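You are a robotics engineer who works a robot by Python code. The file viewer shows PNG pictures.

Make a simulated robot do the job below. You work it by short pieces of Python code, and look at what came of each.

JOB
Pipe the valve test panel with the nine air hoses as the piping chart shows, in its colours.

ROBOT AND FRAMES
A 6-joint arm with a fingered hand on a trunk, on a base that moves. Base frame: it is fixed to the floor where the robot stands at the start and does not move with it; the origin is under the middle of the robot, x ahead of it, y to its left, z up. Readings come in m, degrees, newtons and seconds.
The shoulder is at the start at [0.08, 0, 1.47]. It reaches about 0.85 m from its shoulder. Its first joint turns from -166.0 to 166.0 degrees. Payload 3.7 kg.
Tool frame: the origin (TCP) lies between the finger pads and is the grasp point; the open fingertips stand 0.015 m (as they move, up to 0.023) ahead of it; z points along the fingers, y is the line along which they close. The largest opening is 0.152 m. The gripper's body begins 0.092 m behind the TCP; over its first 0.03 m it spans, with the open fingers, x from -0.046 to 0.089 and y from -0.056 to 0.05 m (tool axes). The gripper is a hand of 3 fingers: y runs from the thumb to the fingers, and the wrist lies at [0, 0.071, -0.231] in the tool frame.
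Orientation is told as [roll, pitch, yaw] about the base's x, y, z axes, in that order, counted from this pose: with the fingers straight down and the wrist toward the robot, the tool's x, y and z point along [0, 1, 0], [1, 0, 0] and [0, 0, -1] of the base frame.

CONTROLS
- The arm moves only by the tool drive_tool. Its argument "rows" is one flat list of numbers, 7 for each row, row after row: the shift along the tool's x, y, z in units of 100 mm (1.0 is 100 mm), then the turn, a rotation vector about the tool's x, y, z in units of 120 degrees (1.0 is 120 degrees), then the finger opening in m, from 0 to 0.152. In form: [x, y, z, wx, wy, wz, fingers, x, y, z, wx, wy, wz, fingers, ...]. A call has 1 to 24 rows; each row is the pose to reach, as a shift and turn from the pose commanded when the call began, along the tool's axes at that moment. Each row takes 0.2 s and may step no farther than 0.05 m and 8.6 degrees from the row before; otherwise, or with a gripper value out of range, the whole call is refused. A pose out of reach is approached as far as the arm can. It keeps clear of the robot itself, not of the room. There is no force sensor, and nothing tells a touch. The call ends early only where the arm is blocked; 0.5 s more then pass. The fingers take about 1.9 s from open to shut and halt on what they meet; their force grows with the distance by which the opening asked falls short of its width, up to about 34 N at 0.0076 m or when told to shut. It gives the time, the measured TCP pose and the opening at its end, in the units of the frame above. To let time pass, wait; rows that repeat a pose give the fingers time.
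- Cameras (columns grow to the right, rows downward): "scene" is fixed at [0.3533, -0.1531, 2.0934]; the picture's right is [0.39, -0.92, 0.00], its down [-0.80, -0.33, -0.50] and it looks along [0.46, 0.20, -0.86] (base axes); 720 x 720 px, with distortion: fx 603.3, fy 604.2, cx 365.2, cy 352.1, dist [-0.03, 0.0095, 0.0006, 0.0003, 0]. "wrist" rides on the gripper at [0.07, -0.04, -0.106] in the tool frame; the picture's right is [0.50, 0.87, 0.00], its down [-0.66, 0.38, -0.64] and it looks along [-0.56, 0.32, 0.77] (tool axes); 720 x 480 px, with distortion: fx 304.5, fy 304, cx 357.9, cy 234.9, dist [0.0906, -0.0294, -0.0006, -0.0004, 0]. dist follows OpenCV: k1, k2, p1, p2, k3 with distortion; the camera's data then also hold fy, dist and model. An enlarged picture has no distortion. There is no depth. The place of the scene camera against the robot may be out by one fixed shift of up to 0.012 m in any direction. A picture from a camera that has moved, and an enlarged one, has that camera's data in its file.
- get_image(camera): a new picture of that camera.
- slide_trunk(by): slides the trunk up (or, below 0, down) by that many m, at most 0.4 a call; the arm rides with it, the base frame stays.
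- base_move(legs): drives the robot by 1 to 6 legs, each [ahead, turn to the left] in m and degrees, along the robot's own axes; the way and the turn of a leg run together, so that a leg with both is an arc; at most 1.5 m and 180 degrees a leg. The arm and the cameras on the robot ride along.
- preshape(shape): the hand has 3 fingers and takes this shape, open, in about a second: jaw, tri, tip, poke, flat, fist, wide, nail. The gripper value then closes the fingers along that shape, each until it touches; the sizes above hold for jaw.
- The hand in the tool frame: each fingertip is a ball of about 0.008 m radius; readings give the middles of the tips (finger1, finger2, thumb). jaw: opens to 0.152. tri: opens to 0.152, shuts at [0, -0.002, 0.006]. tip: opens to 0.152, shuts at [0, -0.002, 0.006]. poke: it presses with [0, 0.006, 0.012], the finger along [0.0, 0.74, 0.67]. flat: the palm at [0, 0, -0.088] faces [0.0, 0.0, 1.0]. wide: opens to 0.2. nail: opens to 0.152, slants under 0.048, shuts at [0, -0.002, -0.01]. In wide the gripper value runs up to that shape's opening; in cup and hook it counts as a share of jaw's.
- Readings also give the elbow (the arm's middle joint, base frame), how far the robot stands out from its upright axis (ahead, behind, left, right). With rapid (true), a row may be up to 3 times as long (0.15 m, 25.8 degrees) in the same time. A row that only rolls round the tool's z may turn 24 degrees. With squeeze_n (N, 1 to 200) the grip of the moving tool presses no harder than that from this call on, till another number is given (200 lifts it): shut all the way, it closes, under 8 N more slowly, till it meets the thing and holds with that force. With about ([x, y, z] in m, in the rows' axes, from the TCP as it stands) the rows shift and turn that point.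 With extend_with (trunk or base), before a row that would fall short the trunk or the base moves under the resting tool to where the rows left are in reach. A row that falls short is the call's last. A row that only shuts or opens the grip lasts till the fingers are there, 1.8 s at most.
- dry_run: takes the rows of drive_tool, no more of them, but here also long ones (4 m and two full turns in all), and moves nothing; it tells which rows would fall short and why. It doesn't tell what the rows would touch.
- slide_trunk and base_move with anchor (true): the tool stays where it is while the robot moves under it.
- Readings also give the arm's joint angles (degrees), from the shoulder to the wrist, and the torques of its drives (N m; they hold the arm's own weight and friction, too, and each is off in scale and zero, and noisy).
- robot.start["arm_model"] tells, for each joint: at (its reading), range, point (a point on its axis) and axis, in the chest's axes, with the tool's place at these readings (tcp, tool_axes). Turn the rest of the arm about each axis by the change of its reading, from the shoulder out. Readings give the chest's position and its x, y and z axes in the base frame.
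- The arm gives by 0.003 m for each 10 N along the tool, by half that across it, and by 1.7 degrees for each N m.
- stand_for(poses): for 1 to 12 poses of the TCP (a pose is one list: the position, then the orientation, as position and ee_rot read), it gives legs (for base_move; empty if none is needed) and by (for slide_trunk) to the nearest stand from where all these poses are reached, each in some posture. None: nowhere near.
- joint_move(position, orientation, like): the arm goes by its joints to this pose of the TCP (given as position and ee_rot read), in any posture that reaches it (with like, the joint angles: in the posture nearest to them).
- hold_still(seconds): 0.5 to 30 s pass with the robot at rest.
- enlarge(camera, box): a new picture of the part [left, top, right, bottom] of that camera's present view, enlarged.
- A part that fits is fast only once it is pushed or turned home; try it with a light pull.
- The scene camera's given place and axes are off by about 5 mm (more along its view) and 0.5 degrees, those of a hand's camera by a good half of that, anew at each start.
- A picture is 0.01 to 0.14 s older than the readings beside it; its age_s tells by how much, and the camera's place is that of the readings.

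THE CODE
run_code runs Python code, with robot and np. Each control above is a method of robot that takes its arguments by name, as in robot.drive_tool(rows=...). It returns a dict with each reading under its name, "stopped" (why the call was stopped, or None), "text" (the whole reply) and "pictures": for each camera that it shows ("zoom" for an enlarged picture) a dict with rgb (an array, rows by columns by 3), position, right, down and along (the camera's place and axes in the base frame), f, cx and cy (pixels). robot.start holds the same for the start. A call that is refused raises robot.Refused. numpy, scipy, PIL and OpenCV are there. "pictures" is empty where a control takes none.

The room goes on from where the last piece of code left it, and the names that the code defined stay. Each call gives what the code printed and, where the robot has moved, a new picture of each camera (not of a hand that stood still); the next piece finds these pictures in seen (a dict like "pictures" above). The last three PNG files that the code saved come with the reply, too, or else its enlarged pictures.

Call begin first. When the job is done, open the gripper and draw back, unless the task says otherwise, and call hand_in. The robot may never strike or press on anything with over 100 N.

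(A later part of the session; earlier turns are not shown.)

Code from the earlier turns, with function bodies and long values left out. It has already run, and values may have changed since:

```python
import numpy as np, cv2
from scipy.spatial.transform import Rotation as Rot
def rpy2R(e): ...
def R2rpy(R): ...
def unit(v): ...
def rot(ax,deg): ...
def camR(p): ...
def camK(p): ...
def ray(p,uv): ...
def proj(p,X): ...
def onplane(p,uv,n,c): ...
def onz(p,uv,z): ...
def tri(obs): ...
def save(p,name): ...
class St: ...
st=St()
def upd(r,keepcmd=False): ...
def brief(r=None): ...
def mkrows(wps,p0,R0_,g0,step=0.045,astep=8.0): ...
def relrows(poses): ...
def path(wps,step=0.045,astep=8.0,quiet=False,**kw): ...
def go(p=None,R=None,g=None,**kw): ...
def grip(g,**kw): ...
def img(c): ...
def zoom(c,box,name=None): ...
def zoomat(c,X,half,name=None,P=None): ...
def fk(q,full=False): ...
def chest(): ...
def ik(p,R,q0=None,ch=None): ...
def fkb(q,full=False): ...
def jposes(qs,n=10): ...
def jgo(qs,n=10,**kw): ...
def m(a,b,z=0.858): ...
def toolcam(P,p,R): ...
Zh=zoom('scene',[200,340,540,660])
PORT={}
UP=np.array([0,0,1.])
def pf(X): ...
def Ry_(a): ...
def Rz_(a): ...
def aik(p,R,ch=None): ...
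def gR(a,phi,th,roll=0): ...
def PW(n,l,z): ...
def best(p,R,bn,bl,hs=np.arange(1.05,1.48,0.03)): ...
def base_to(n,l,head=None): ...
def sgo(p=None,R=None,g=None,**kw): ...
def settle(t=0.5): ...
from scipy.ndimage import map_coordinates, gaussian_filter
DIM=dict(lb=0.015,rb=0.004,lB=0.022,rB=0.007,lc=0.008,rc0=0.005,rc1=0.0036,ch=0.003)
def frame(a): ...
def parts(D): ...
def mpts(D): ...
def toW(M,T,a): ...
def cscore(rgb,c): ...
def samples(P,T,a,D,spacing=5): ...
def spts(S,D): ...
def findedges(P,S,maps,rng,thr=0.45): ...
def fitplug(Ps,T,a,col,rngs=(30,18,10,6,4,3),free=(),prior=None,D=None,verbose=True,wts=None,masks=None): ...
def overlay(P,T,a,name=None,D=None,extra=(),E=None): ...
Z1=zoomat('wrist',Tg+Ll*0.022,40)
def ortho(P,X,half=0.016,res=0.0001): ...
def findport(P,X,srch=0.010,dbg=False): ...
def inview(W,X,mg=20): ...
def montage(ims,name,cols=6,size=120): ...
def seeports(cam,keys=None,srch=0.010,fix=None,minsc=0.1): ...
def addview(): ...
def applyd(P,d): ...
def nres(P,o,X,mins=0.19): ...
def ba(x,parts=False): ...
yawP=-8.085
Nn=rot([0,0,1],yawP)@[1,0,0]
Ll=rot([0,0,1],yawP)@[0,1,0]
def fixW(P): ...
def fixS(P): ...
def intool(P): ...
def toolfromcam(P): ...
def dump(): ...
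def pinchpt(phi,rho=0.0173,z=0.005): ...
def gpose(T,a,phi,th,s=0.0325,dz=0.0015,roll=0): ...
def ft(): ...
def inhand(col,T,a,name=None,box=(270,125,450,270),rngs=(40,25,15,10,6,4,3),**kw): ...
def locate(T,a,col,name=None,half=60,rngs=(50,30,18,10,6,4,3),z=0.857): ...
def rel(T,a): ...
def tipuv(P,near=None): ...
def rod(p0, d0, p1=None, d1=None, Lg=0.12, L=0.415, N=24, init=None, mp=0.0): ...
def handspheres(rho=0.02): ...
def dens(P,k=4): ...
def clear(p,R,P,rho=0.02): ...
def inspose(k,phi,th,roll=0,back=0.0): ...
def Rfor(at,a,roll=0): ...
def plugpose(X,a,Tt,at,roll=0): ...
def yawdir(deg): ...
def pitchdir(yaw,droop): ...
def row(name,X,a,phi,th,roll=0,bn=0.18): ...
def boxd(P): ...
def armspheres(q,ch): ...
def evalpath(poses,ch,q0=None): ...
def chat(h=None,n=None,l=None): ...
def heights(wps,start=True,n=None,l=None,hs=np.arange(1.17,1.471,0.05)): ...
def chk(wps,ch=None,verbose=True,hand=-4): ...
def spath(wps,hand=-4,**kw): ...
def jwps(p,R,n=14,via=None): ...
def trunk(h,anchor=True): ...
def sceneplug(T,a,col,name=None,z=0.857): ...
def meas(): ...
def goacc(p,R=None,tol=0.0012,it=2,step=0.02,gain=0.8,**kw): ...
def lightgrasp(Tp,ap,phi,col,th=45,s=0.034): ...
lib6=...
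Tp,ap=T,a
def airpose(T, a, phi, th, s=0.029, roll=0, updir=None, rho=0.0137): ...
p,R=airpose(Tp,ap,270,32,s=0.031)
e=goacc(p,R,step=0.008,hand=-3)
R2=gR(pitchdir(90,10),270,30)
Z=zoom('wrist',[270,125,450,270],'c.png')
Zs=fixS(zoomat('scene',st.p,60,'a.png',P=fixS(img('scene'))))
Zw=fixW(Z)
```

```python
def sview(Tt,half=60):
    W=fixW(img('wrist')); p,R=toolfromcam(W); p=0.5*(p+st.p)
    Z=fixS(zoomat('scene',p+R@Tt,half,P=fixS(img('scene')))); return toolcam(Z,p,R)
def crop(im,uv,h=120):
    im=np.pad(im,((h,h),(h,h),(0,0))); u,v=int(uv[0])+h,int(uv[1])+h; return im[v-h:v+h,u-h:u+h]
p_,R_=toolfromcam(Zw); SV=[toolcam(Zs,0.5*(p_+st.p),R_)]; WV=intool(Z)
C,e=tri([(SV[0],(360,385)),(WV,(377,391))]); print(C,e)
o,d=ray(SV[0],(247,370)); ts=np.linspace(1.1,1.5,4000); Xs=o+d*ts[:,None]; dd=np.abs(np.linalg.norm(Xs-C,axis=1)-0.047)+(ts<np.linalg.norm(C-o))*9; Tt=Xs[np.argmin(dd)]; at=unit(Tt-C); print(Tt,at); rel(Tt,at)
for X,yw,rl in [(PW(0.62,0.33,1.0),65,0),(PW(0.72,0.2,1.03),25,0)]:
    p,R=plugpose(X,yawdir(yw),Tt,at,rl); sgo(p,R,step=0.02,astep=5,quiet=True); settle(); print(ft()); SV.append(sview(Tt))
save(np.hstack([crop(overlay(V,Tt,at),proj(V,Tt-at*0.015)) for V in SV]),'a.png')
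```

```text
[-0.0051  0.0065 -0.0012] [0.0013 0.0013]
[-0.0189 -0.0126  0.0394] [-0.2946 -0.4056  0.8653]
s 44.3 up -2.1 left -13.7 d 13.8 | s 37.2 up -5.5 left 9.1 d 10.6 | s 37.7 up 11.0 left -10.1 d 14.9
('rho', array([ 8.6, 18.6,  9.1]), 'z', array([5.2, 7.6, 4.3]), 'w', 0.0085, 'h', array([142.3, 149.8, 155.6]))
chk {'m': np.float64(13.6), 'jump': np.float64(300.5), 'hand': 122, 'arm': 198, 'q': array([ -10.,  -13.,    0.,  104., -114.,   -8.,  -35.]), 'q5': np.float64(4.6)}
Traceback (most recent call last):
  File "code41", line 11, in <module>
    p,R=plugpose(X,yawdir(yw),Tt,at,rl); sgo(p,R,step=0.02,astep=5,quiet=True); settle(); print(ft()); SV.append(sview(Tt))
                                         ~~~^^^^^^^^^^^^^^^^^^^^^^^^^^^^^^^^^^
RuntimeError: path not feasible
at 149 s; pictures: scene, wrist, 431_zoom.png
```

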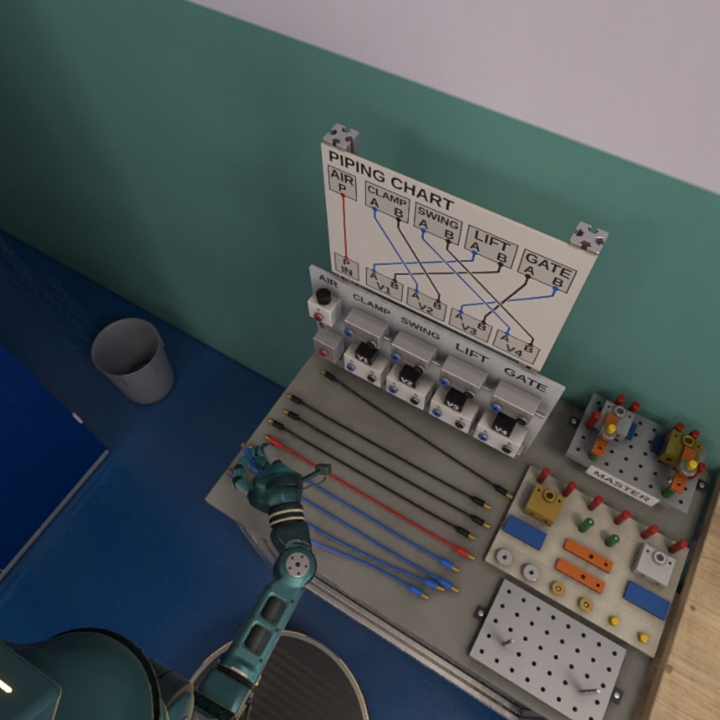

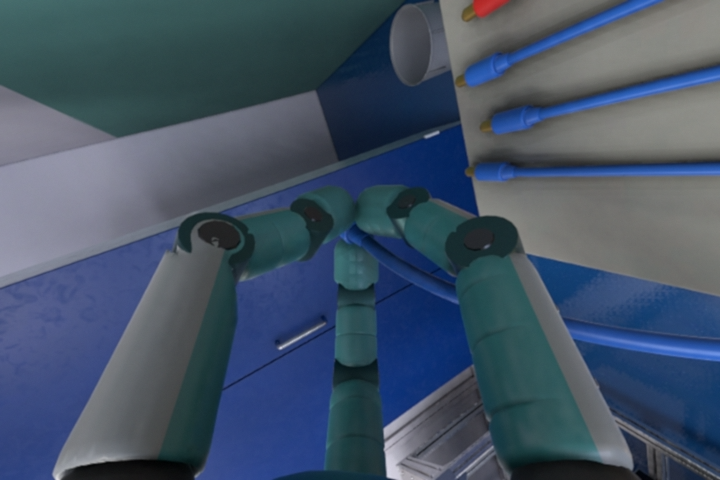

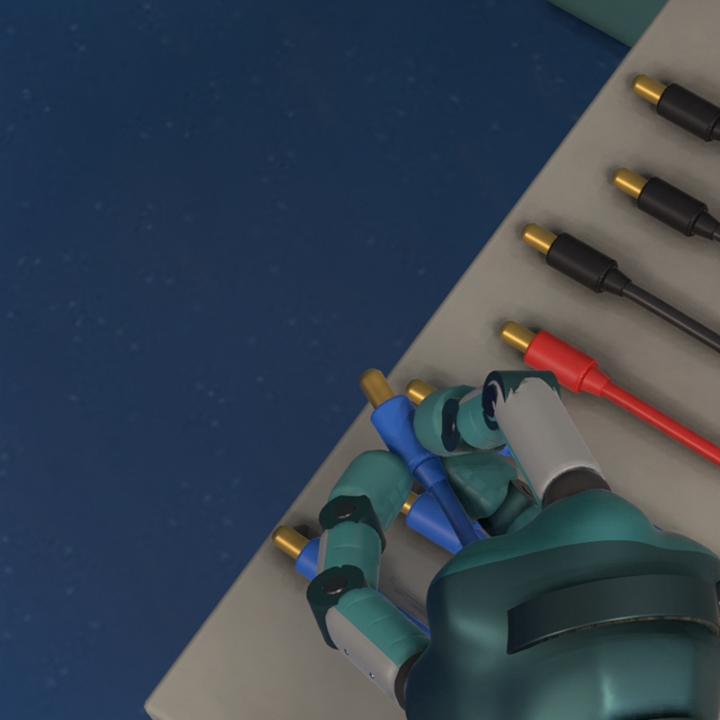

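```python
Tt2,e=tri([(SV[0],(247,370)),(SV[1],(369,371))]); C2,e2=tri([(SV[0],(360,385)),(SV[1],(436,486)),(WV,(377,391))]); print(Tt2,e,C2,e2,np.linalg.norm(Tt2-C2))
WV2=intool(zoom('wrist',[270,125,450,270]))
save(np.hstack([crop(overlay(V,Tt,at),proj(V,Tt-at*0.015)) for V in SV+[WV2]]),'a.png')
def carry(spec,Tt,at): return [plugpose(X,yawdir(yw),Tt,at,rl)+(None,) for X,yw,rl in spec]
for rl in (-40,-20,0,20):
  for mid in [(PW(0.70,0.15,1.03),65),(PW(0.72,0.05,1.03),55),(PW(0.75,-0.02,1.03),45)]:
    w=carry([(mid[0],mid[1],rl),(PW(0.80,-0.065,0.99),10,rl),(PORT['4A']-Nn*0.03,0,rl)],Tt,at)
    print(rl,mid[1],evalpath(mkrows(w,st.cp,st.cR,0,0.02,4),chest(),st.q))
```

```text
[-0.0209 -0.0175  0.0265] [0.0011 0.0011] [-0.0044  0.0066 -0.0032] [0.0024 0.0019 0.0006] 0.0416294616838325
-40 65 {'m': np.float64(-13.6), 'jump': np.float64(353.7), 'hand': 62, 'arm': 115, 'q': array([  11.,   23.,    0.,   27., -176.,  -57.,  -11.]), 'q5': np.float64(39.4)}
-40 55 {'m': np.float64(-13.6), 'jump': np.float64(353.7), 'hand': 62, 'arm': 115, 'q': array([  11.,   23.,    0.,   27., -176.,  -57.,  -11.]), 'q5': np.float64(39.4)}
-40 45 {'m': np.float64(-13.6), 'jump': np.float64(353.7), 'hand': 62, 'arm': 115, 'q': array([  11.,   23.,    0.,   27., -176.,  -57.,  -11.]), 'q5': np.float64(39.4)}
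-20 65 {'m': np.float64(-14.9), 'jump': np.float64(349.5), 'hand': 62, 'arm': 128, 'q': array([  14.,   18.,    0.,   43., -171.,  -40.,    4.]), 'q5': np.float64(28.5)}
-20 55 {'m': np.float64(-14.9), 'jump': np.float64(349.5), 'hand': 62, 'arm': 128, 'q': array([  14.,   18.,    0.,   43., -171.,  -40.,    4.]), 'q5': np.float64(28.5)}
-20 45 {'m': np.float64(-14.9), 'jump': np.float64(349.5), 'hand': 62, 'arm': 128, 'q': array([  14.,   18.,    0.,   43., -171.,  -40.,    4.]), 'q5': np.float64(28.5)}
0 65 {'m': np.float64(-15.4), 'jump': np.float64(348.7), 'hand': 60, 'arm': 139, 'q': array([  17.,   17.,    0.,   49., -169.,  -28.,   21.]), 'q5': np.float64(19.5)}
0 55 {'m': np.float64(-15.4), 'jump': np.float64(348.7), 'hand': 60, 'arm': 139, 'q': array([  17.,   17.,    0.,   49., -169.,  -28.,   21.]), 'q5': np.float64(19.5)}
0 45 {'m': np.float64(-15.4), 'jump': np.float64(348.7), 'hand': 60, 'arm': 135, 'q': array([  17.,   17.,    0.,   49., -169.,  -28.,   21.]), 'q5': np.float64(19.5)}
20 65 {'m': np.float64(-12.1), 'jump': np.float64(340.5), 'hand': 24, 'arm': 145, 'q': array([  21.,   17.,    0.,   50., -176.,  -19.,   46.]), 'q5': np.float64(14.2)}
20 55 {'m': np.float64(-12.1), 'jump': np.float64(340.5), 'hand': 24, 'arm': 145, 'q': array([  21.,   17.,    0.,   50., -176.,  -19.,   46.]), 'q5': np.float64(14.2)}
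20 45 {'m': np.float64(-12.1), 'jump': np.float64(340.5), 'hand': 24, 'arm': 128, 'q': array([  21.,   17.,    0.,   50., -176.,  -19.,   46.]), 'q5': np.float64(14.2)}
at 149 s; pictures: a.png
```

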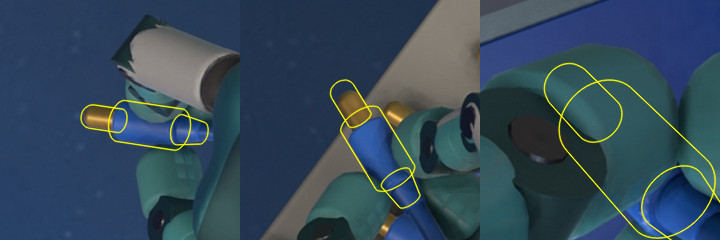

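```python
a0=unit(Tt2-C2); T0=C2+a0*0.0475
T,a,D=fitplug([SV[1],WV2],T0,a0,'blue',rngs=(30,18,10,6,4,3),wts=[2,1]); print(T,a); rel(T,a)
save(np.hstack([crop(overlay(V,T,a,E=d[2]),proj(V,T-a*0.025),180) for V,d in zip([SV[1],WV2],st.fitdat)]),'a.png')
Tt,at=T,a
for bl in (0.08,0.2):
 for rl in (-20,10):
  for h in (1.2,1.28,1.36):
    w=carry([(PW(0.70,0.1,1.03),65,rl),(PW(0.80,-0.065,0.99),10,rl),(PORT['4A']-Nn*0.03,0,rl)],Tt,at)
    print(bl,rl,h,evalpath(mkrows(w,st.cp,st.cR,0,0.02,4),chat(h,l=bl)))
```

```text
fit n [(36, 64), (14, 129)] med res 0.67 {}
[-0.028  -0.0227  0.0266] [-0.509  -0.6133  0.6039]
s 47.6 up -8.6 left -10.3 d 13.4 | s 37.0 up -4.9 left 11.0 d 12.0 | s 36.5 up 1.1 left -13.5 d 13.6
0.08 -20 1.2 {'m': np.float64(-7.6), 'jump': np.float64(358.5), 'hand': 58, 'arm': 42, 'q': array([   8.,   26.,    0.,  110.,  -26.,  -59., -157.]), 'q5': np.float64(58.5)}
0.08 -20 1.28 {'m': np.float64(-7.7), 'jump': np.float64(355.9), 'hand': 58, 'arm': 82, 'q': array([   8.,   20.,    0.,  102.,  -31.,  -45., -147.]), 'q5': np.float64(45.1)}
0.08 -20 1.36 {'m': np.float64(-5.6), 'jump': np.float64(353.2), 'hand': 58, 'arm': 132, 'q': array([   8.,   16.,    0.,   89.,  -44.,  -32., -132.]), 'q5': np.float64(32.2)}
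0.08 10 1.2 {'m': np.float64(1.3), 'jump': np.float64(4.5), 'hand': 58, 'arm': 44, 'q': array([  18.,   32.,    0.,  107.,   -4.,  -71., -144.]), 'q5': np.float64(67.2)}
0.08 10 1.28 {'m': np.float64(-7.5), 'jump': np.float64(358.9), 'hand': 58, 'arm': 98, 'q': array([  18.,   24.,    0.,  100.,   -4.,  -57., -143.]), 'q5': np.float64(54.0)}
0.08 10 1.36 {'m': np.float64(-7.9), 'jump': np.float64(357.5), 'hand': 58, 'arm': 144, 'q': array([  18.,   20.,    0.,   89.,   -5.,  -41., -141.]), 'q5': np.float64(41.2)}
0.2 -20 1.2 {'m': np.float64(-7.1), 'jump': np.float64(356.7), 'hand': 58, 'arm': 50, 'q': array([  24.,   31.,    0.,  101.,   -7.,  -51., -169.]), 'q5': np.float64(51.3)}
0.2 -20 1.28 {'m': np.float64(-7.4), 'jump': np.float64(354.9), 'hand': 58, 'arm': 90, 'q': array([  24.,   25.,    0.,   93.,   -9.,  -37., -166.]), 'q5': np.float64(36.8)}
0.2 -20 1.36 {'m': np.float64(-4.9), 'jump': np.float64(349.4), 'hand': 58, 'arm': 138, 'q': array([  24.,   22.,    0.,   80.,  -15.,  -21., -159.]), 'q5': np.float64(21.3)}
0.2 10 1.2 {'m': np.float64(-7.7), 'jump': np.float64(358.9), 'hand': 58, 'arm': 64, 'q': array([  33.,   39.,    0.,   93.,   11.,  -64., -155.]), 'q5': np.float64(64.4)}
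0.2 10 1.28 {'m': np.float64(-7.3), 'jump': np.float64(357.8), 'hand': 58, 'arm': 114, 'q': array([  33.,   32.,    0.,   86.,   13.,  -51., -158.]), 'q5': np.float64(51.2)}
0.2 10 1.36 {'m': np.float64(-7.9), 'jump': np.float64(357.0), 'hand': 58, 'arm': 160, 'q': array([  33.,   29.,    0.,   74.,   17.,  -36., -164.]), 'q5': np.float64(36.4)}
at 149 s; pictures: a.png
```

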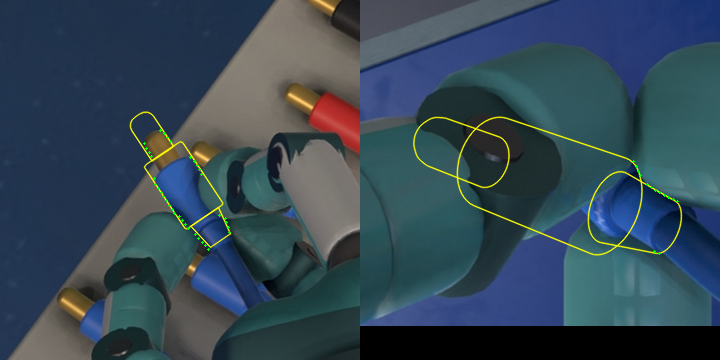

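```python
p,R=airpose(Tp,ap,270,32,s=0.0355)
spath([(PW(0.555,0.39,0.92),gR(pitchdir(90,10),270,30),None),(PW(0.55,0.415,0.87),gR(pitchdir(90,30),270,32),None),(p,R,None)],step=0.015,astep=5,quiet=True); print(ft())
grip(0.045,quiet=True); settle()
sgo(p-R[:,2]*0.09,quiet=True,step=0.02)
for bl in (0.0,0.08,0.16,0.24):
  for n_ in (0.55,0.68):
    p2,R2=airpose(Tp+Nn*(n_-0.55),ap,30,35,s=0.031)
    b=best(p2,R2,0.17,bl,np.arange(1.17,1.48,0.03)); print(bl,n_,b)
```

```text
('rho', array([ 8.6, 18.6,  9.9]), 'z', array([5.2, 7.6, 5. ]), 'w', 0.0086, 'h', array([-29.5, -32.5, -27.2]))
0.0 0.55 (np.float64(2.4765457248892773), np.float64(1.29), array([ -50.1684,   58.5718,    0.    ,   20.0721,   16.2938, -112.5235,   18.8651]))
0.0 0.68 (-99, 0)
0.08 0.55 (np.float64(2.4265890123215854), np.float64(1.3800000000000001), array([ -44.2914,   41.6245,    0.    ,   35.5899,   12.6028, -112.5734,   12.4529]))
0.08 0.68 (-99, 0)
0.16 0.55 (np.float64(5.7505584412437685), np.float64(1.4400000000000002), array([ -36.9513,   31.6612,    0.    ,   40.9083,    7.7021, -109.2494,    4.1097]))
0.16 0.68 (np.float64(-3.1494241294646628), np.float64(1.29), array([ -28.8918,   56.8165,    0.    ,   23.9745,    2.7228, -118.1494,   -3.6072]))
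0.24 0.55 (np.float64(5.615435706786386), np.float64(1.4700000000000002), array([ -27.8727,   23.2858,    0.    ,   48.6938,    1.8893, -109.3846,   -5.074 ]))
0.24 0.68 (np.float64(-0.394108764912076), np.float64(1.35), array([ -21.2045,   47.3713,    0.    ,   30.6532,   -2.5144, -115.3941,  -12.0771]))
at 157 s; pictures: scene, wrist
```

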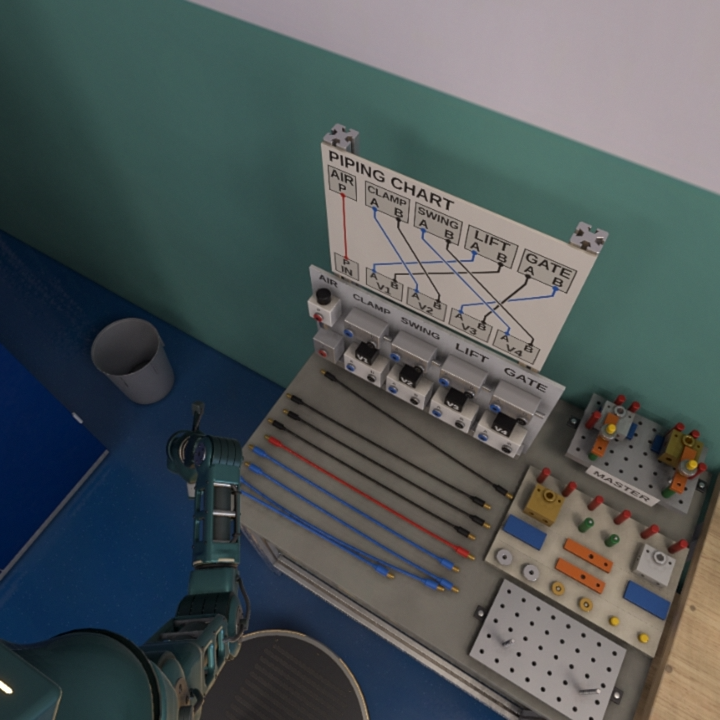

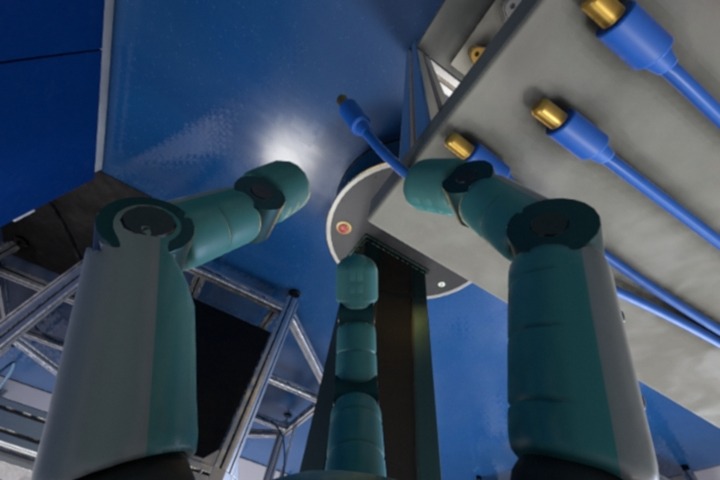

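```python
def nominal(phi,th,s=0.031):
    f,t=np.radians(phi),np.radians(th); a=np.array([np.sin(t)*np.cos(f),np.sin(t)*np.sin(f),np.cos(t)]); return np.array([0,0,0.0055])+a*s,a
def scan(w,bls,hs=np.arange(1.2,1.471,0.045),bn=0.17,top=1,start=False):
    poses=mkrows(w,st.cp,st.cR,0,0.04,8) if start else mkrows(w,w[0][0],w[0][1],0,0.04,8)
    for bl in bls:
        res=[]
        for h in hs:
            e=evalpath(poses,chat(h,bn,bl))
            if e: res.append((min(e['m'],e['q5']-5,e['arm']/2)-(100 if e['jump']>45 else 0),round(float(h),2),e))
        res.sort(key=lambda t:-t[0])
        for r_ in res[:top]: print('  bl',bl,'score %.0f'%r_[0],r_[1],{k:(float(v) if k!='q' else v.tolist()) for k,v in r_[2].items()})
for phi in (270,290):
  Tn,an=nominal(phi,33)
  for k,rl in [('4A',0),('4B',30),('2B',-40),('1A',-40)]:
    l=pf(PORT[k])[1]; print(phi,k,rl)
    w=[plugpose(PW(0.56,0.40,0.93),pitchdir(90,10),Tn,an)+(None,),plugpose(PW(0.7,min(0.3,l+0.15),1.03),yawdir(55),Tn,an,rl/2)+(None,),plugpose(PW(0.8,l,0.99),yawdir(10),Tn,an,rl)+(None,),plugpose(PORT[k]+Nn*0.014,Nn,Tn,an,rl)+(None,)]
    scan(w,[0.08,0.2,0.32] if l<0.1 else [0.3,0.4,0.5])
```

```text
270 4A 0
  bl 0.08 score 25 1.42 {'m': 25.2, 'jump': 19.8, 'hand': 6.0, 'arm': 134.0, 'q': [20.0, 24.0, 0.0, 49.0, 139.0, -31.0, 39.0], 'q5': 31.3}
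  bl 0.2 score 15 1.2 {'m': 15.3, 'jump': 7.9, 'hand': 6.0, 'arm': 33.0, 'q': [34.0, 33.0, 0.0, 83.0, 66.0, -38.0, 125.0], 'q5': 37.8}
  bl 0.32 score 2 1.2 {'m': 2.4, 'jump': 8.4, 'hand': 6.0, 'arm': 40.0, 'q': [45.0, 48.0, 0.0, 53.0, 88.0, -44.0, 99.0], 'q5': 44.4}
270 4B 30
  bl 0.08 score 23 1.33 {'m': 22.7, 'jump': 13.4, 'hand': 6.0, 'arm': 79.0, 'q': [31.0, 27.0, 0.0, 62.0, 105.0, -28.0, 107.0], 'q5': 28.0}
  bl 0.2 score 14 1.2 {'m': 14.1, 'jump': 7.5, 'hand': 6.0, 'arm': 40.0, 'q': [42.0, 42.0, 0.0, 63.0, 81.0, -39.0, 137.0], 'q5': 39.0}
270 2B -40
  bl 0.08 score 13 1.24 {'m': 12.9, 'jump': 15.5, 'hand': 6.0, 'arm': 34.0, 'q': [-9.0, 17.0, 0.0, 96.0, -14.0, -18.0, 153.0], 'q5': 18.3}
  bl 0.2 score 16 1.24 {'m': 15.8, 'jump': 9.8, 'hand': 6.0, 'arm': 34.0, 'q': [9.0, 17.0, 0.0, 96.0, 38.0, -22.0, 105.0], 'q5': 21.9}
  bl 0.32 score 2 1.2 {'m': 2.5, 'jump': 8.4, 'hand': 6.0, 'arm': 13.0, 'q': [25.0, 25.0, 0.0, 93.0, 56.0, -36.0, 93.0], 'q5': 36.3}
270 1A -40
  bl 0.3 score 3 1.2 {'m': 4.7, 'jump': 11.4, 'hand': 6.0, 'arm': 6.0, 'q': [0.0, 19.0, 0.0, 103.0, 11.0, -27.0, 131.0], 'q5': 27.5}
  bl 0.4 score -6 1.2 {'m': -6.2, 'jump': 9.0, 'hand': 6.0, 'arm': 8.0, 'q': [15.0, 21.0, 0.0, 100.0, 39.0, -32.0, 107.0], 'q5': 31.6}
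  bl 0.5 score -17 1.2 {'m': -17.1, 'jump': 8.4, 'hand': 6.0, 'arm': 16.0, 'q': [28.0, 27.0, 0.0, 90.0, 61.0, -38.0, 89.0], 'q5': 37.7}
290 4A 0
  bl 0.08 score 18 1.24 {'m': 17.5, 'jump': 7.9, 'hand': 6.0, 'arm': 45.0, 'q': [23.0, 23.0, 0.0, 91.0, 67.0, -39.0, 106.0], 'q5': 39.4}
  bl 0.2 score 6 1.2 {'m': 6.3, 'jump': 7.4, 'hand': 6.0, 'arm': 30.0, 'q': [36.0, 36.0, 0.0, 79.0, 76.0, -51.0, 101.0], 'q5': 51.0}
  bl 0.32 score -6 1.2 {'m': -6.5, 'jump': 10.3, 'hand': 6.0, 'arm': 34.0, 'q': [46.0, 54.0, 0.0, 42.0, 92.0, -59.0, 77.0], 'q5': 58.8}
290 4B 30
  bl 0.08 score 16 1.24 {'m': 15.6, 'jump': 7.4, 'hand': 6.0, 'arm': 46.0, 'q': [33.0, 29.0, 0.0, 75.0, 89.0, -41.0, 113.0], 'q5': 40.6}
  bl 0.2 score 5 1.2 {'m': 5.3, 'jump': 8.3, 'hand': 6.0, 'arm': 30.0, 'q': [44.0, 46.0, 0.0, 53.0, 96.0, -51.0, 106.0], 'q5': 51.5}
290 2B -40
  bl 0.08 score 18 1.29 {'m': 19.7, 'jump': 11.0, 'hand': 6.0, 'arm': 67.0, 'q': [-7.0, 16.0, 0.0, 91.0, 17.0, -23.0, 108.0], 'q5': 22.8}
  bl 0.2 score 6 1.2 {'m': 7.3, 'jump': 9.0, 'hand': 6.0, 'arm': 13.0, 'q': [11.0, 22.0, 0.0, 103.0, 35.0, -45.0, 96.0], 'q5': 45.4}
  bl 0.32 score -6 1.2 {'m': -6.3, 'jump': 8.2, 'hand': 6.0, 'arm': 23.0, 'q': [27.0, 28.0, 0.0, 93.0, 55.0, -52.0, 80.0], 'q5': 51.7}
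290 1A -40
  bl 0.3 score -4 1.2 {'m': -4.1, 'jump': 10.6, 'hand': 6.0, 'arm': 12.0, 'q': [3.0, 21.0, 0.0, 105.0, 24.0, -43.0, 105.0], 'q5': 42.6}
  bl 0.4 score -15 1.2 {'m': -15.1, 'jump': 8.8, 'hand': 6.0, 'arm': 15.0, 'q': [17.0, 23.0, 0.0, 101.0, 43.0, -48.0, 90.0], 'q5': 47.6}
  bl 0.5 score -27 1.2 {'m': -26.8, 'jump': 8.2, 'hand': 6.0, 'arm': 26.0, 'q': [29.0, 30.0, 0.0, 90.0, 58.0, -53.0, 76.0], 'q5': 52.8}
at 157 s; pictures: none, as the robot has not moved
```

```python
lib9 = r'''
def base_side(n,l,alpha=30,anchor=False):
    c=pf(np.array(st.r['chest position'])); h=np.degrees(np.arctan2(st.r['chest axes'][0][1],st.r['chest axes'][0][0]))-yawP
    dn,dl=n-c[0],l-c[1]; a=np.radians(alpha)*np.sign(dl)
    # back d1 at heading -a, ahead d2 at heading +a
    d1,d2=np.linalg.solve([[-np.cos(a),np.cos(a)],[np.sin(a),np.sin(a)]],[dn,dl]); A=np.degrees(a)
    legs=[[0,-A-h],[-d1,0],[0,2*A],[d2,0],[0,-A]]
    r=robot.base_move(legs=[[float(x) for x in g] for g in legs],anchor=anchor); upd(r)
    print('base',pf(np.array(r['chest position'])),r['robot x, y, heading'],r['stopped'],'tcp',pf(st.p)); return r
def edgemaps(P,col):
    I=gaussian_filter(P['rgb'].astype(np.float32),(0.8,0.8,0)); Lg=np.log(I+14)
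    lum=Lg.mean(2,keepdims=True); F=np.concatenate([lum*1.0,(Lg-lum)*2.2],2)
    R,G,B=I[...,0],I[...,1],I[...,2]; teal=np.clip(((np.minimum(G,B*1.15)-R)/(G+6)-0.12)/0.12,0,1)*np.clip((G/(B+1)-0.68)/0.1,0,1)
    return F,cscore(P['rgb'],'brass'),cscore(P['rgb'],col),teal
def findedges2(P,S,maps,rng,thr=0.13):
    F,sb,sc_,teal=maps; t=np.arange(-rng-5,rng+5.01,0.5); ok=np.zeros(len(S),bool); E=np.zeros((len(S),2)); H,W=sb.shape
    ker=np.r_[np.ones(4),np.zeros(3),-np.ones(4)]/4; kin=np.r_[np.ones(6),np.zeros(13)]/6
    for i,s in enumerate(S):
        xs=s[4]+t*s[6]; ys=s[5]+t*s[7]
        if xs.min()<0 or ys.min()<0 or xs.max()>W-1 or ys.max()>H-1: continue
        g=np.sqrt(sum(np.correlate(map_coordinates(F[...,c],[ys,xs],order=1),ker,'valid')**2 for c in range(4)))[4:-4]; tt=t[9:-9]
        pr=map_coordinates(sb if s[0]==0 else sc_,[ys,xs],order=1); ins=np.correlate(pr,kin,'valid'); outs=np.correlate(pr,kin[::-1],'valid')
        tl=map_coordinates(teal,[ys,xs],order=1); tin=np.correlate(tl,kin,'valid'); tout=np.correlate(tl,kin[::-1],'valid')
        sc=np.minimum(g,0.6)*np.clip(ins/0.5,0,1)*(1-tin)*(1-0.55*np.minimum(outs,ins))*(1-0.4*(tt/rng)**2)
        j=np.argmax(sc)
        if sc[j]>thr*0.6 and 0<j<len(sc)-1 and tout[j]<0.5:
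            lo=max(0,j-5); j=lo+np.argmax(g[lo:j+6]); lo=max(0,j-4); w=np.clip(g[lo:j+5]-0.7*g[j],0,None); t0=(w*tt[lo:j+5]).sum()/w.sum()
            ok[i]=True; E[i]=s[4:6]+t0*s[6:8]
    return ok,E
'''
open('lib9.py','w').write(lib9); exec(lib9)
lib6=lib6.replace("maps=[(cscore(P['rgb'],'brass'),cscore(P['rgb'],col)) for P in Ps]","maps=[edgemaps(P,col) for P in Ps]").replace("ok,E=findedges(P,S,mp","ok,E=findedges2(P,S,mp")
lib6=lib6.replace("DIM=dict(lb=0.015,rb=0.004,lB=0.022,rB=0.007,lc=0.008,rc0=0.005,rc1=0.0036,ch=0.003)","DIM=dict(lb=0.0145,rb=0.004,lB=0.024,rB=0.007,lc=0.009,rc0=0.0051,rc1=0.0037,ch=0.003)")
open('lib6.py','w').write(lib6); exec(lib6)
for P_,T_,a_ in [(fixW(Z1),PW(0.5473,-0.1523,0.8582),-Ll)]:
    T,a,D=fitplug([P_],T_,a_,'blue',rngs=(10,6,4,3)); print(pf(T),pf(a))
    T,a,D=fitplug([P_],T,a,'blue',rngs=(4,3,3),free=('lb','rb','lB','rc0','rc1','ch')); print(pf(T),pf(a)); overlay(P_,T,a,'a.png',D,E=st.fitdat[0][2])
w=jwps(PW(0.55,0.3,1.02),gR(yawdir(70),30,30)); 
if chk(w): path(w,quiet=True); base_side(0.18,0.18)
```

```text
fit n [(179, 181)] med res 0.44 {}
[ 0.5468 -0.1525  0.8568] [-0.0066 -0.9998 -0.0177]
fit n [(179, 179)] med res 0.20 {'lb': np.float64(14.59), 'rb': np.float64(3.93), 'lB': np.float64(23.47), 'rc0': np.float64(5.05), 'rc1': np.float64(3.45), 'ch': np.float64(3.06)}
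[ 0.5472 -0.1523  0.8579] [-0.0127 -0.9996 -0.0271]
chk {'m': np.float64(-1.6), 'jump': np.float64(4.5), 'hand': 48, 'arm': 228, 'q': array([  -6.,    1.,    0.,  105.,   51., -117.,   -3.]), 'q5': np.float64(70.4)}
at 157 s; pictures: a.png
```

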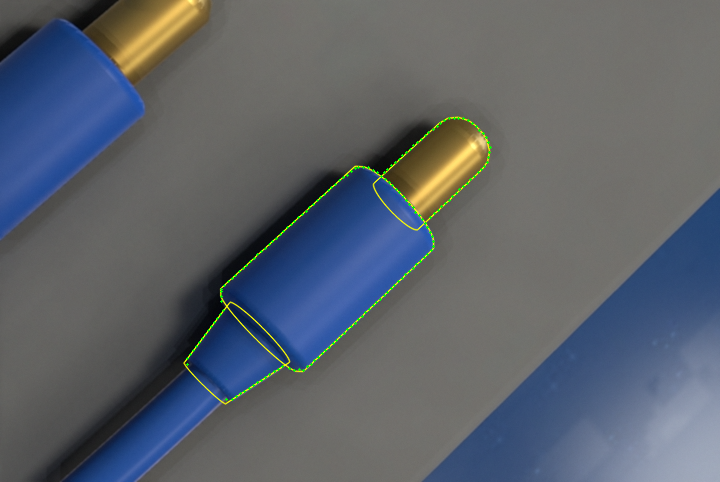

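```python
DIM.update(lb=0.0146,rb=0.00395,lB=0.0236,rc0=0.00505,rc1=0.0035); dump()
w=jwps(PW(0.60,0.30,1.0),gR(yawdir(45),30,25))
if chk(w):
    path(w,quiet=True); base_side(0.18,0.18)
    Zs=fixS(zoomat('scene',PW(0.55,0.42,0.82),60,'a.png',P=fixS(img('scene'))))
    p2,R2=airpose(Tp,ap,30,33,s=0.031)
    heights([(p2-R2[:,2]*0.07,R2,None),(p2,R2,None)],start=False,hs=[1.35,1.4,1.44,1.47])
```

```text
chk {'m': np.float64(27.3), 'jump': np.float64(4.2), 'hand': 45, 'arm': 220, 'q': array([-10.,  -6.,   0., 104.,  51., -88.,   7.]), 'q5': np.float64(69.3)}
base [0.1775 0.1814 1.4697] [0.2019, 0.1542, -6.9] None tcp [0.6055 0.4173 0.9987]
  h 1.35 {'m': np.float64(-35.0), 'jump': np.float64(5.0), 'hand': 6, 'arm': 128, 'q': array([ -33.,   22.,    0.,   78.,   10., -135.,    5.]), 'q5': np.float64(135.5)}
  h 1.40 {'m': np.float64(-25.2), 'jump': np.float64(6.4), 'hand': 6, 'arm': 158, 'q': array([ -33.,   23.,    0.,   66.,    8., -124.,    3.]), 'q5': np.float64(124.3)}
  h 1.44 {'m': np.float64(-16.8), 'jump': np.float64(8.5), 'hand': 6, 'arm': 169, 'q': array([ -33.,   25.,    0.,   53.,    8., -114.,    1.]), 'q5': np.float64(113.9)}
  h 1.47 {'m': np.float64(-10.0), 'jump': np.float64(12.1), 'hand': 6, 'arm': 180, 'q': array([ -33.,   29.,    0.,   39.,    7., -104.,    0.]), 'q5': np.float64(103.8)}
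at 168 s; pictures: scene, wrist, a.png
```

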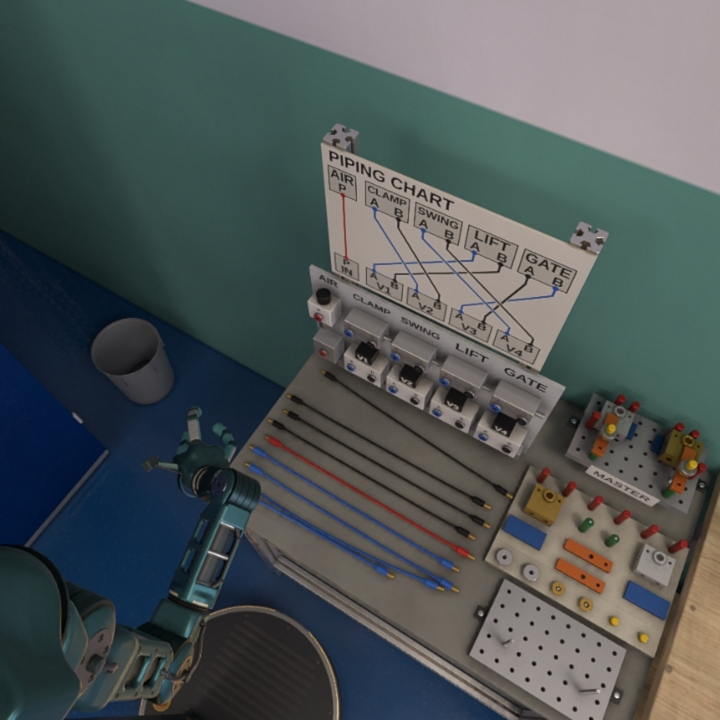

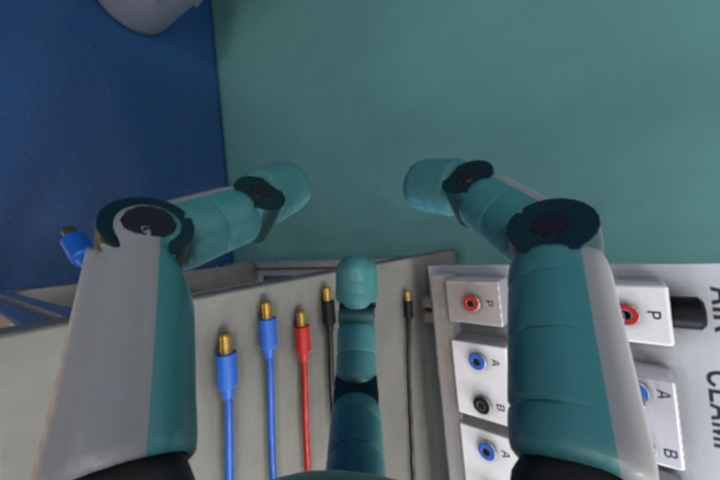

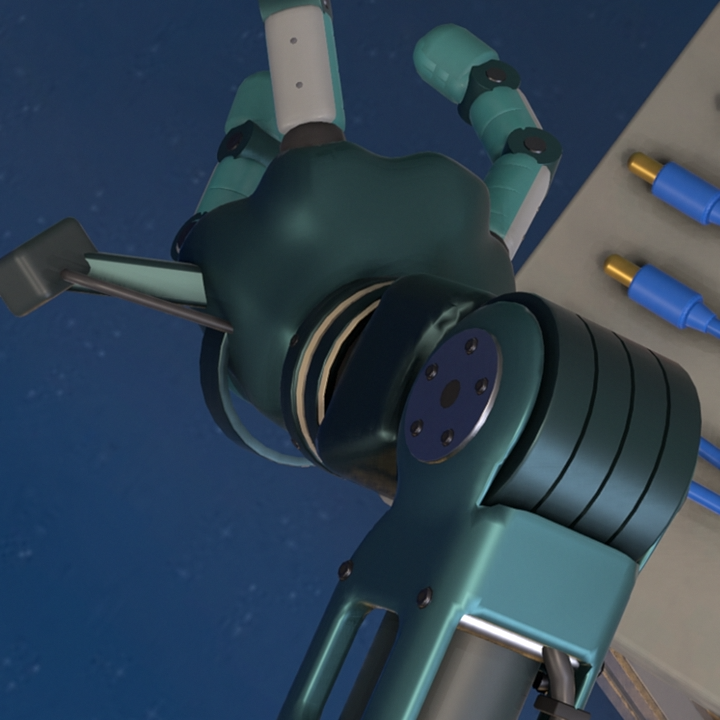

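```python
def perp(a): return unit(UP-a*a[2])
def hoverpose(T,a,phi,d=0.04,th=15,s=0.031,roll=0):
    p,R=airpose(T,a,phi,th,s,roll); return p+perp(a)*d,R
def multifit(Z,T,a,col,spread=0.012,prior=None,n=3,dirs=(0,),rngs=(16,10,6,4,3)):
    # coarse search of image shifts, then refine
    mp=edgemaps(Z,col); Rc=camR(Z); best=(-1,None)
    gy,gx=np.gradient(mp[0],axis=(0,1)); 
    for dd in dirs:
      a2=rot(np.cross(UP,a),dd)@a if dd else a; T2=T-a*0.035+a2*0.035
      S=samples(Z,T2,a2,DIM,4); sc=Z['f']/np.linalg.norm(T-Z['position']); m=int(spread*sc); H,W=mp[1].shape
      G=np.sqrt((gx**2+gy**2).sum(2)); G=gaussian_filter(np.clip(G,0,0.08),2)/0.05
      xs,ys=np.meshgrid(np.arange(-m,m+1,3),np.arange(-m,m+1,3)); acc=np.zeros(xs.shape)
      for s in S:
        c=mp[1] if s[0]==0 else mp[2]
        def at_(M,o): return M[np.clip((ys+s[5]+o*s[7]).astype(int),0,H-1),np.clip((xs+s[4]+o*s[6]).astype(int),0,W-1)]
        acc+=(2 if s[0]==0 else 1)*at_(c,-7)*(np.clip(at_(G,0),0,1)+1-at_(c,7))
      j=np.unravel_index(np.argmax(acc),acc.shape)
      if acc[j]/len(S)>best[0]: best=(acc[j]/len(S),T2+(Rc[:,0]*xs[j]+Rc[:,1]*ys[j])/sc*unit(T-Z['position'])@Rc[:,2] if False else T2+(Rc[:,0]*xs[j]+Rc[:,1]*ys[j])*((T-Z['position'])@Rc[:,2])/Z['f'],a2)
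    T,a,D=fitplug([Z],best[1],best[2],col,rngs=rngs,prior=prior); return T,a
def look(T,a,col,name=None,half=55,**kw):
    W=fixW(img('wrist')); Z=fixW(zoomat('wrist',T-a*0.022,half,P=W))
    T,a=multifit(Z,T,a,col,**kw); b=pf(a); print('plug',pf(T),'yaw %.1f droop %.1f'%(np.degrees(np.arctan2(b[1],b[0])),-np.degrees(np.arcsin(a[2]))))
    st.Z=Z
    if name: overlay(Z,T,a,name,E=st.fitdat[0][2])
    return T,a
ph,Rh=hoverpose(Tp+Ll*0.003-UP*0.005,ap,30,0.05)
spath([(ph+UP*0.04+Ll*0.03,gR(pitchdir(75,25),30,20),0.045),(ph,Rh,None)],quiet=True); settle()
Tp,ap=look(Tp+Ll*0.003-UP*0.005,ap,'blue','a.png',spread=0.02,dirs=(-8,0,8))
```

```text
fit n [(144, 144)] med res 0.52 {}
plug [0.5562 0.4343 0.7865] yaw 94.8 droop 55.6
at 171 s; pictures: scene, wrist, a.png
```

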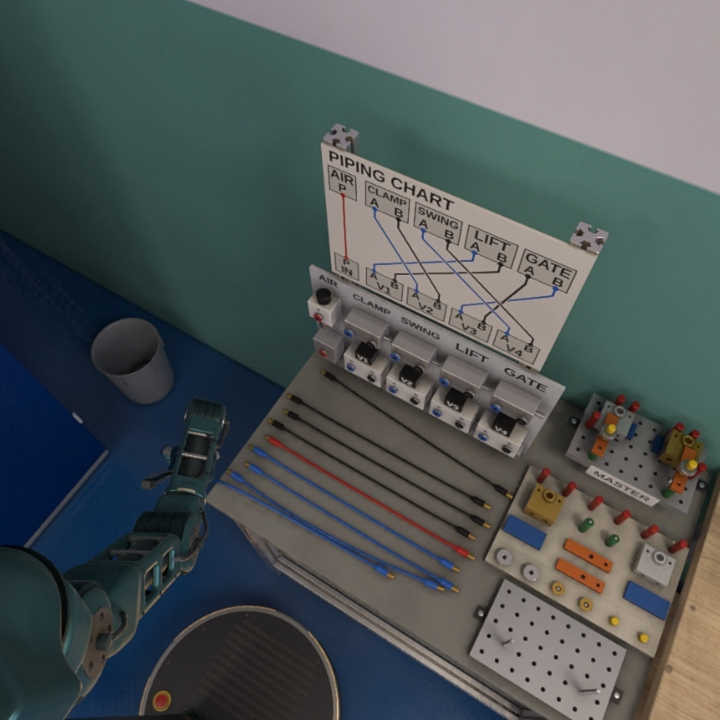

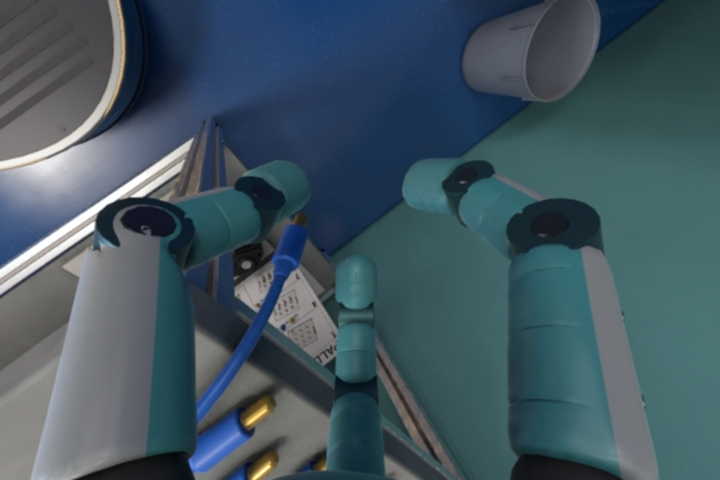

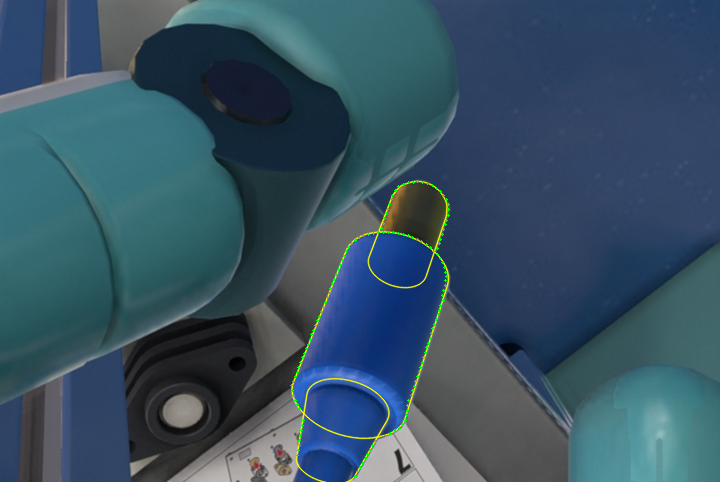

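```python
BOXW=(270,125,450,270)
def thphi(a): return round(float(np.degrees(np.arccos(a[2]))),1),round(float(np.degrees(np.arctan2(a[1],a[0]))),1)
def center(Tp,ap,col,s=0.031,bias=(0,-0.001,0),it=4,tol=0.001,name=None):
    p,R=meas(); Tt=R.T@(Tp-p); at=R.T@ap
    for i in range(it):
        Z=intool(zoom('wrist',BOXW)); Tt,at=multifit(Z,Tt,at,col,spread=0.006,rngs=(12,8,5,3))
        e=(Tt-at*s)-(np.array([0,0,0.0055])+bias); print('  centre err',e*1e3,thphi(at))
        if np.linalg.norm(e)<tol or i==it-1 or np.linalg.norm(e)>0.015: break
        go(st.cp+st.cR@e*0.85,quiet=True); Tt=Tt-e*0.85
    if name: overlay(Z,Tt,at,name,E=st.fitdat[0][2])
    return Tt,at
p,R=airpose(Tp,ap,30,30,s=0.031)
pm,Rm=hoverpose(Tp,ap,30,0.022,24)
w=[(pm,Rm,0.036),(p,R,None)]
if chk(w,hand=-2):
    path(w,step=0.008,astep=3,quiet=True); settle()
    Tt,at=center(Tp,ap,'blue',name='a.png'); rel(Tt,at)
```

```text
chk None
at 171 s; pictures: none, as the robot has not moved
```

```python
for th in (25,30):
    p,R=airpose(Tp,ap,30,th,s=0.031); pm,Rm=hoverpose(Tp,ap,30,0.022,th-8); w=[(pm,Rm,0.036),(p,R,None)]
    print(th); heights(w,hs=[1.42,1.43,1.44,1.45,1.46])
print(st.r['chest position'],st.q)
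```

```text
25
  h 1.42 {'m': np.float64(-2.4), 'jump': np.float64(5.1), 'hand': 0, 'arm': 161, 'q': array([ -32.,   26.,    0.,   55.,    6., -116.,   -4.]), 'q5': np.float64(116.3)}
  h 1.43 {'m': np.float64(-0.1), 'jump': np.float64(5.4), 'hand': 0, 'arm': 164, 'q': array([ -32.,   26.,    0.,   51.,    6., -113.,   -4.]), 'q5': np.float64(113.5)}
  h 1.44 {'m': np.float64(2.4), 'jump': np.float64(5.8), 'hand': 0, 'arm': 167, 'q': array([ -32.,   28.,    0.,   47.,    6., -110.,   -4.]), 'q5': np.float64(110.3)}
  h 1.45 {'m': np.float64(5.0), 'jump': np.float64(6.3), 'hand': 0, 'arm': 171, 'q': array([ -32.,   29.,    0.,   42.,    6., -107.,   -5.]), 'q5': np.float64(106.9)}
  h 1.46 {'m': np.float64(7.8), 'jump': np.float64(7.0), 'hand': 0, 'arm': 175, 'q': array([ -32.,   31.,    0.,   37.,    6., -103.,   -5.]), 'q5': np.float64(102.9)}
30
  h 1.42 {'m': np.float64(-3.1), 'jump': np.float64(4.9), 'hand': 4, 'arm': 164, 'q': array([ -34.,   28.,    0.,   50.,    4., -116.,   -0.]), 'q5': np.float64(116.4)}
  h 1.43 {'m': np.float64(-0.7), 'jump': np.float64(5.2), 'hand': 4, 'arm': 168, 'q': array([ -34.,   29.,    0.,   46.,    4., -113.,   -0.]), 'q5': np.float64(113.3)}
  h 1.44 {'m': np.float64(1.7), 'jump': np.float64(5.6), 'hand': 4, 'arm': 171, 'q': array([ -34.,   31.,    0.,   41.,    4., -110.,   -1.]), 'q5': np.float64(109.8)}
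  h 1.45 {'m': np.float64(4.3), 'jump': np.float64(6.5), 'hand': 4, 'arm': 175, 'q': array([ -34.,   32.,    0.,   35.,    4., -106.,   -1.]), 'q5': np.float64(105.7)}
  h 1.46 {'m': np.float64(7.0), 'jump': np.float64(9.1), 'hand': 4, 'arm': 181, 'q': array([ -34.,   35.,    0.,   27.,    3., -100.,   -1.]), 'q5': np.float64(100.3)}
[0.2008, 0.1542, 1.4697] [ -28.8   22.     0.    54.6   18.3 -105.3   -8.5]
at 171 s; pictures: none, as the robot has not moved
```

```python
trunk(1.452); brief()
p,R=airpose(Tp,ap,30,30,s=0.031); pm,Rm=hoverpose(Tp,ap,30,0.022,22); w=[(pm,Rm,0.036),(p,R,None)]
if chk(w,hand=-2):
    path(w,step=0.008,astep=3,quiet=True); settle(); brief()
    Tt,at=center(Tp,ap,'blue',name='a.png'); rel(Tt,at)
```

```text
t 171.9 p [0.6049 0.3721 0.848 ] rpy [22.4, -12.4, 20.5] w 0.0451 q [-28.8, 20.7, 0.0, 60.9, 18.9, -110.0, -6.8] stop None
chk {'m': np.float64(5.3), 'jump': np.float64(7.0), 'hand': 4, 'arm': 177, 'q': array([ -34.,   33.,    0.,   33.,    3., -104.,   -1.]), 'q5': np.float64(104.4)}
t 174.7 p [0.6128 0.3378 0.8201] rpy [3.4, -2.0, 26.2] w 0.0369 q [-34.3, 34.1, 0.0, 32.5, 3.7, -104.6, -0.2] stop None
fit n [(138, 139)] med res 0.31 {}
  centre err [-1.1795 -2.6005  1.6495] (30.6, 29.0)
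fit n [(140, 140)] med res 0.30 {}
  centre err [-1.2137 -1.9131  1.821 ] (30.7, 29.2)
fit n [(139, 140)] med res 0.30 {}
  centre err [-1.2075 -2.054   1.6926] (30.9, 29.0)
fit n [(139, 140)] med res 0.33 {}
  centre err [-1.0335 -1.8503  1.6153] (30.8, 29.2)
s 17.5 up 24.8 left -3.0 d 25.0 | s 37.9 up -8.8 left -24.3 d 25.8 | s 37.2 up -7.9 left 19.6 d 21.1
at 177 s; pictures: scene, wrist, a.png
```

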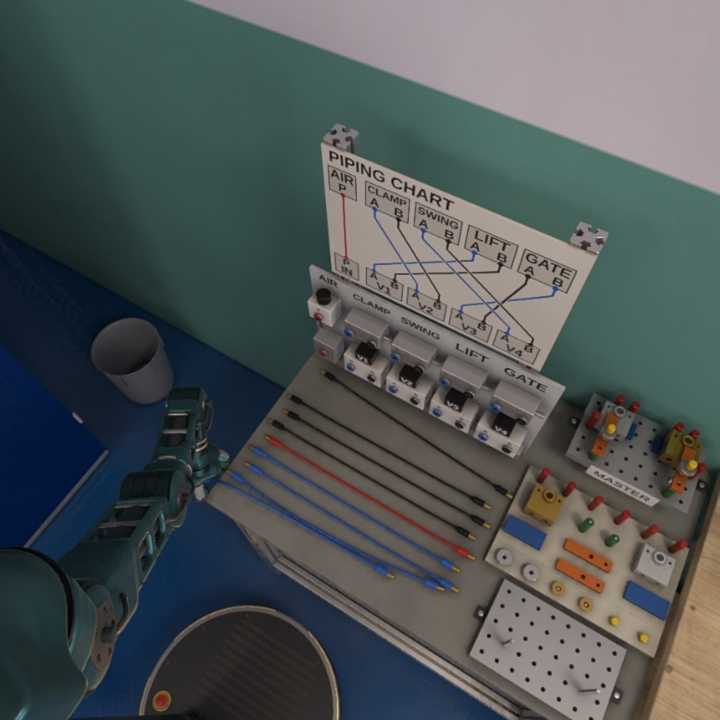

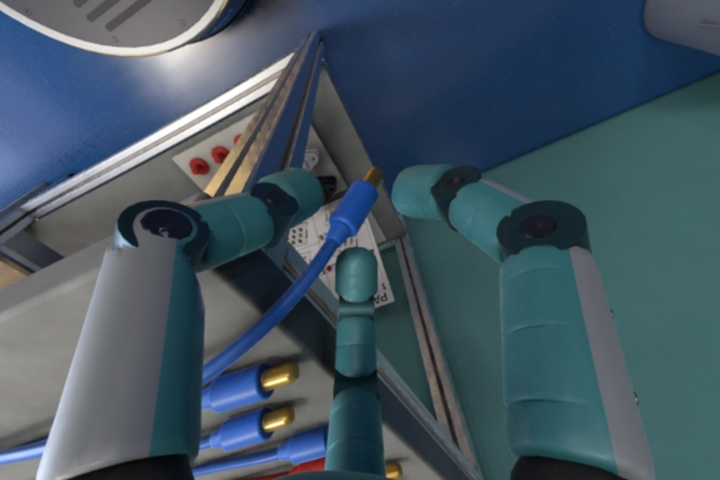

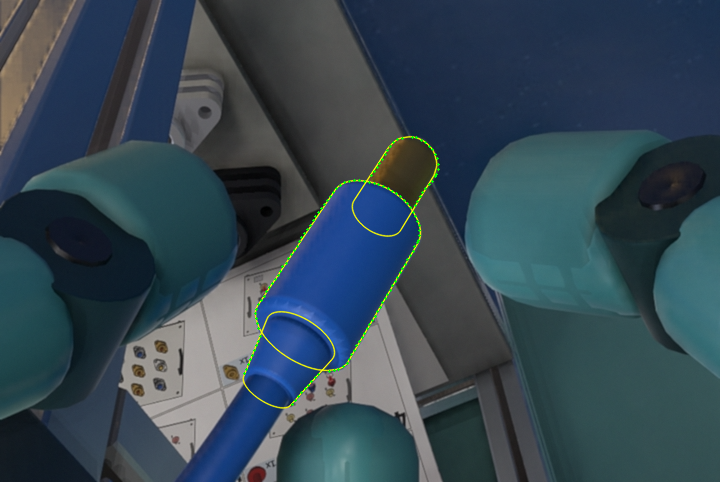

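```python
print('err',pf(st.p-st.cp)*1e3,np.degrees(Rot.from_matrix(st.R@st.cR.T).as_rotvec()),st.r['joint torques'],st.q,aik(st.cp,st.cR)[0],ft())
C,r_=handspheres(0.026); P_=pf(st.p+C@st.R.T); d=boxd(P_)-r_; j=np.argsort(d)[:4]; print(P_[j],d[j]*1e3)
print(st.r['text'])
```

```text
err [3.8134 8.9286 7.2095] [-0.6494  0.2174 -0.5146] [3.69, 2.01, -0.25, -2.41, -2.63, -2.39, 0.41] [ -34.3   33.5    0.    33.8    3.6 -105.4   -0.1] (array([ -33.3075,   31.0386,    0.    ,   36.7066,    3.0933, -105.5069,   -1.7257]), np.float64(9.493097695061522)) ('rho', array([25.9, 26. , 24.8]), 'z', array([6. , 5.7, 5.9]), 'w', 0.0363, 'h', array([-34.3, -36.6, -36.6]))
[[0.519  0.3909 0.8503]
 [0.5163 0.3884 0.8604]
 [0.5215 0.3933 0.8405]
 [0.524  0.3957 0.8307]] [ 7.8611  8.5474 10.274  12.6893]
clock: 176.7
position: [0.6122, 0.3373, 0.82]
ee_rot: [3.3, -1.7, 26.1]
grip_width: 0.0363
shape: tri
fingertips: [[0.0222, 0.0134, 0.006], [-0.0225, 0.013, 0.0057], [-0.0003, -0.0248, 0.0059]]
joint angles: [-34.3, 33.5, 0.0, 33.8, 3.6, -105.4, -0.1]
joint torques: [3.69, 2.01, -0.25, -2.41, -2.63, -2.39, 0.41]
elbow: [0.4737, 0.2444, 1.1878]
joints allow a turn about the tool's z of: [170.0, -170.0]
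trunk travel left (down, up): [-0.813, 0.027]
robot x, y, heading: [0.2019, 0.1542, -6.9]
stands out: [0.51, 0.268, 0.311, 0.304]
chest position: [0.2011, 0.1592, 1.452]
chest axes: [[0.9931, -0.1177, -0.0002], [0.1177, 0.993, -0.0029], [0.0006, 0.0029, 1.0]]
at 177 s; pictures: none, as the robot has not moved
```

```python
st.cp0=st.cp.copy(); go(st.p+Ll*0.012+UP*0.004,quiet=True); settle(); print(pf(st.p-st.cp)*1e3,st.r['joint torques'])
Zhf=fixS(Zh)
for uv in [(14,357),(243,48),(130,200),(535,716),(300,556),(604,484),(700,288),(645,524),(594,597)]: print(uv,pf(onz(Zhf,uv,0.85)))
Tt,at=center(Tp,ap,'blue',it=1,name='a.png')
```

```text
[ 0.32   -0.7431  0.2   ] [0.12, 12.38, -0.23, 3.25, 0.12, -0.65, -0.04]
(14, 357) [0.5134 0.3773 0.85  ]
(243, 48) [0.9256 0.3778 0.85  ]
(130, 200) [0.709  0.3779 0.85  ]
(535, 716) [ 0.4966 -0.2063  0.85  ]
(300, 556) [0.5022 0.0363 0.85  ]
(604, 484) [ 0.7025 -0.1749  0.85  ]
(700, 288) [ 0.9269 -0.1765  0.85  ]
(645, 524) [ 0.6895 -0.2226  0.85  ]
(594, 597) [ 0.6087 -0.209   0.85  ]
fit n [(126, 135)] med res 0.25 {}
  centre err [-11.1232  -9.0302   4.7933] (29.3, 30.4)
at 178 s; pictures: scene, wrist, a.png
```

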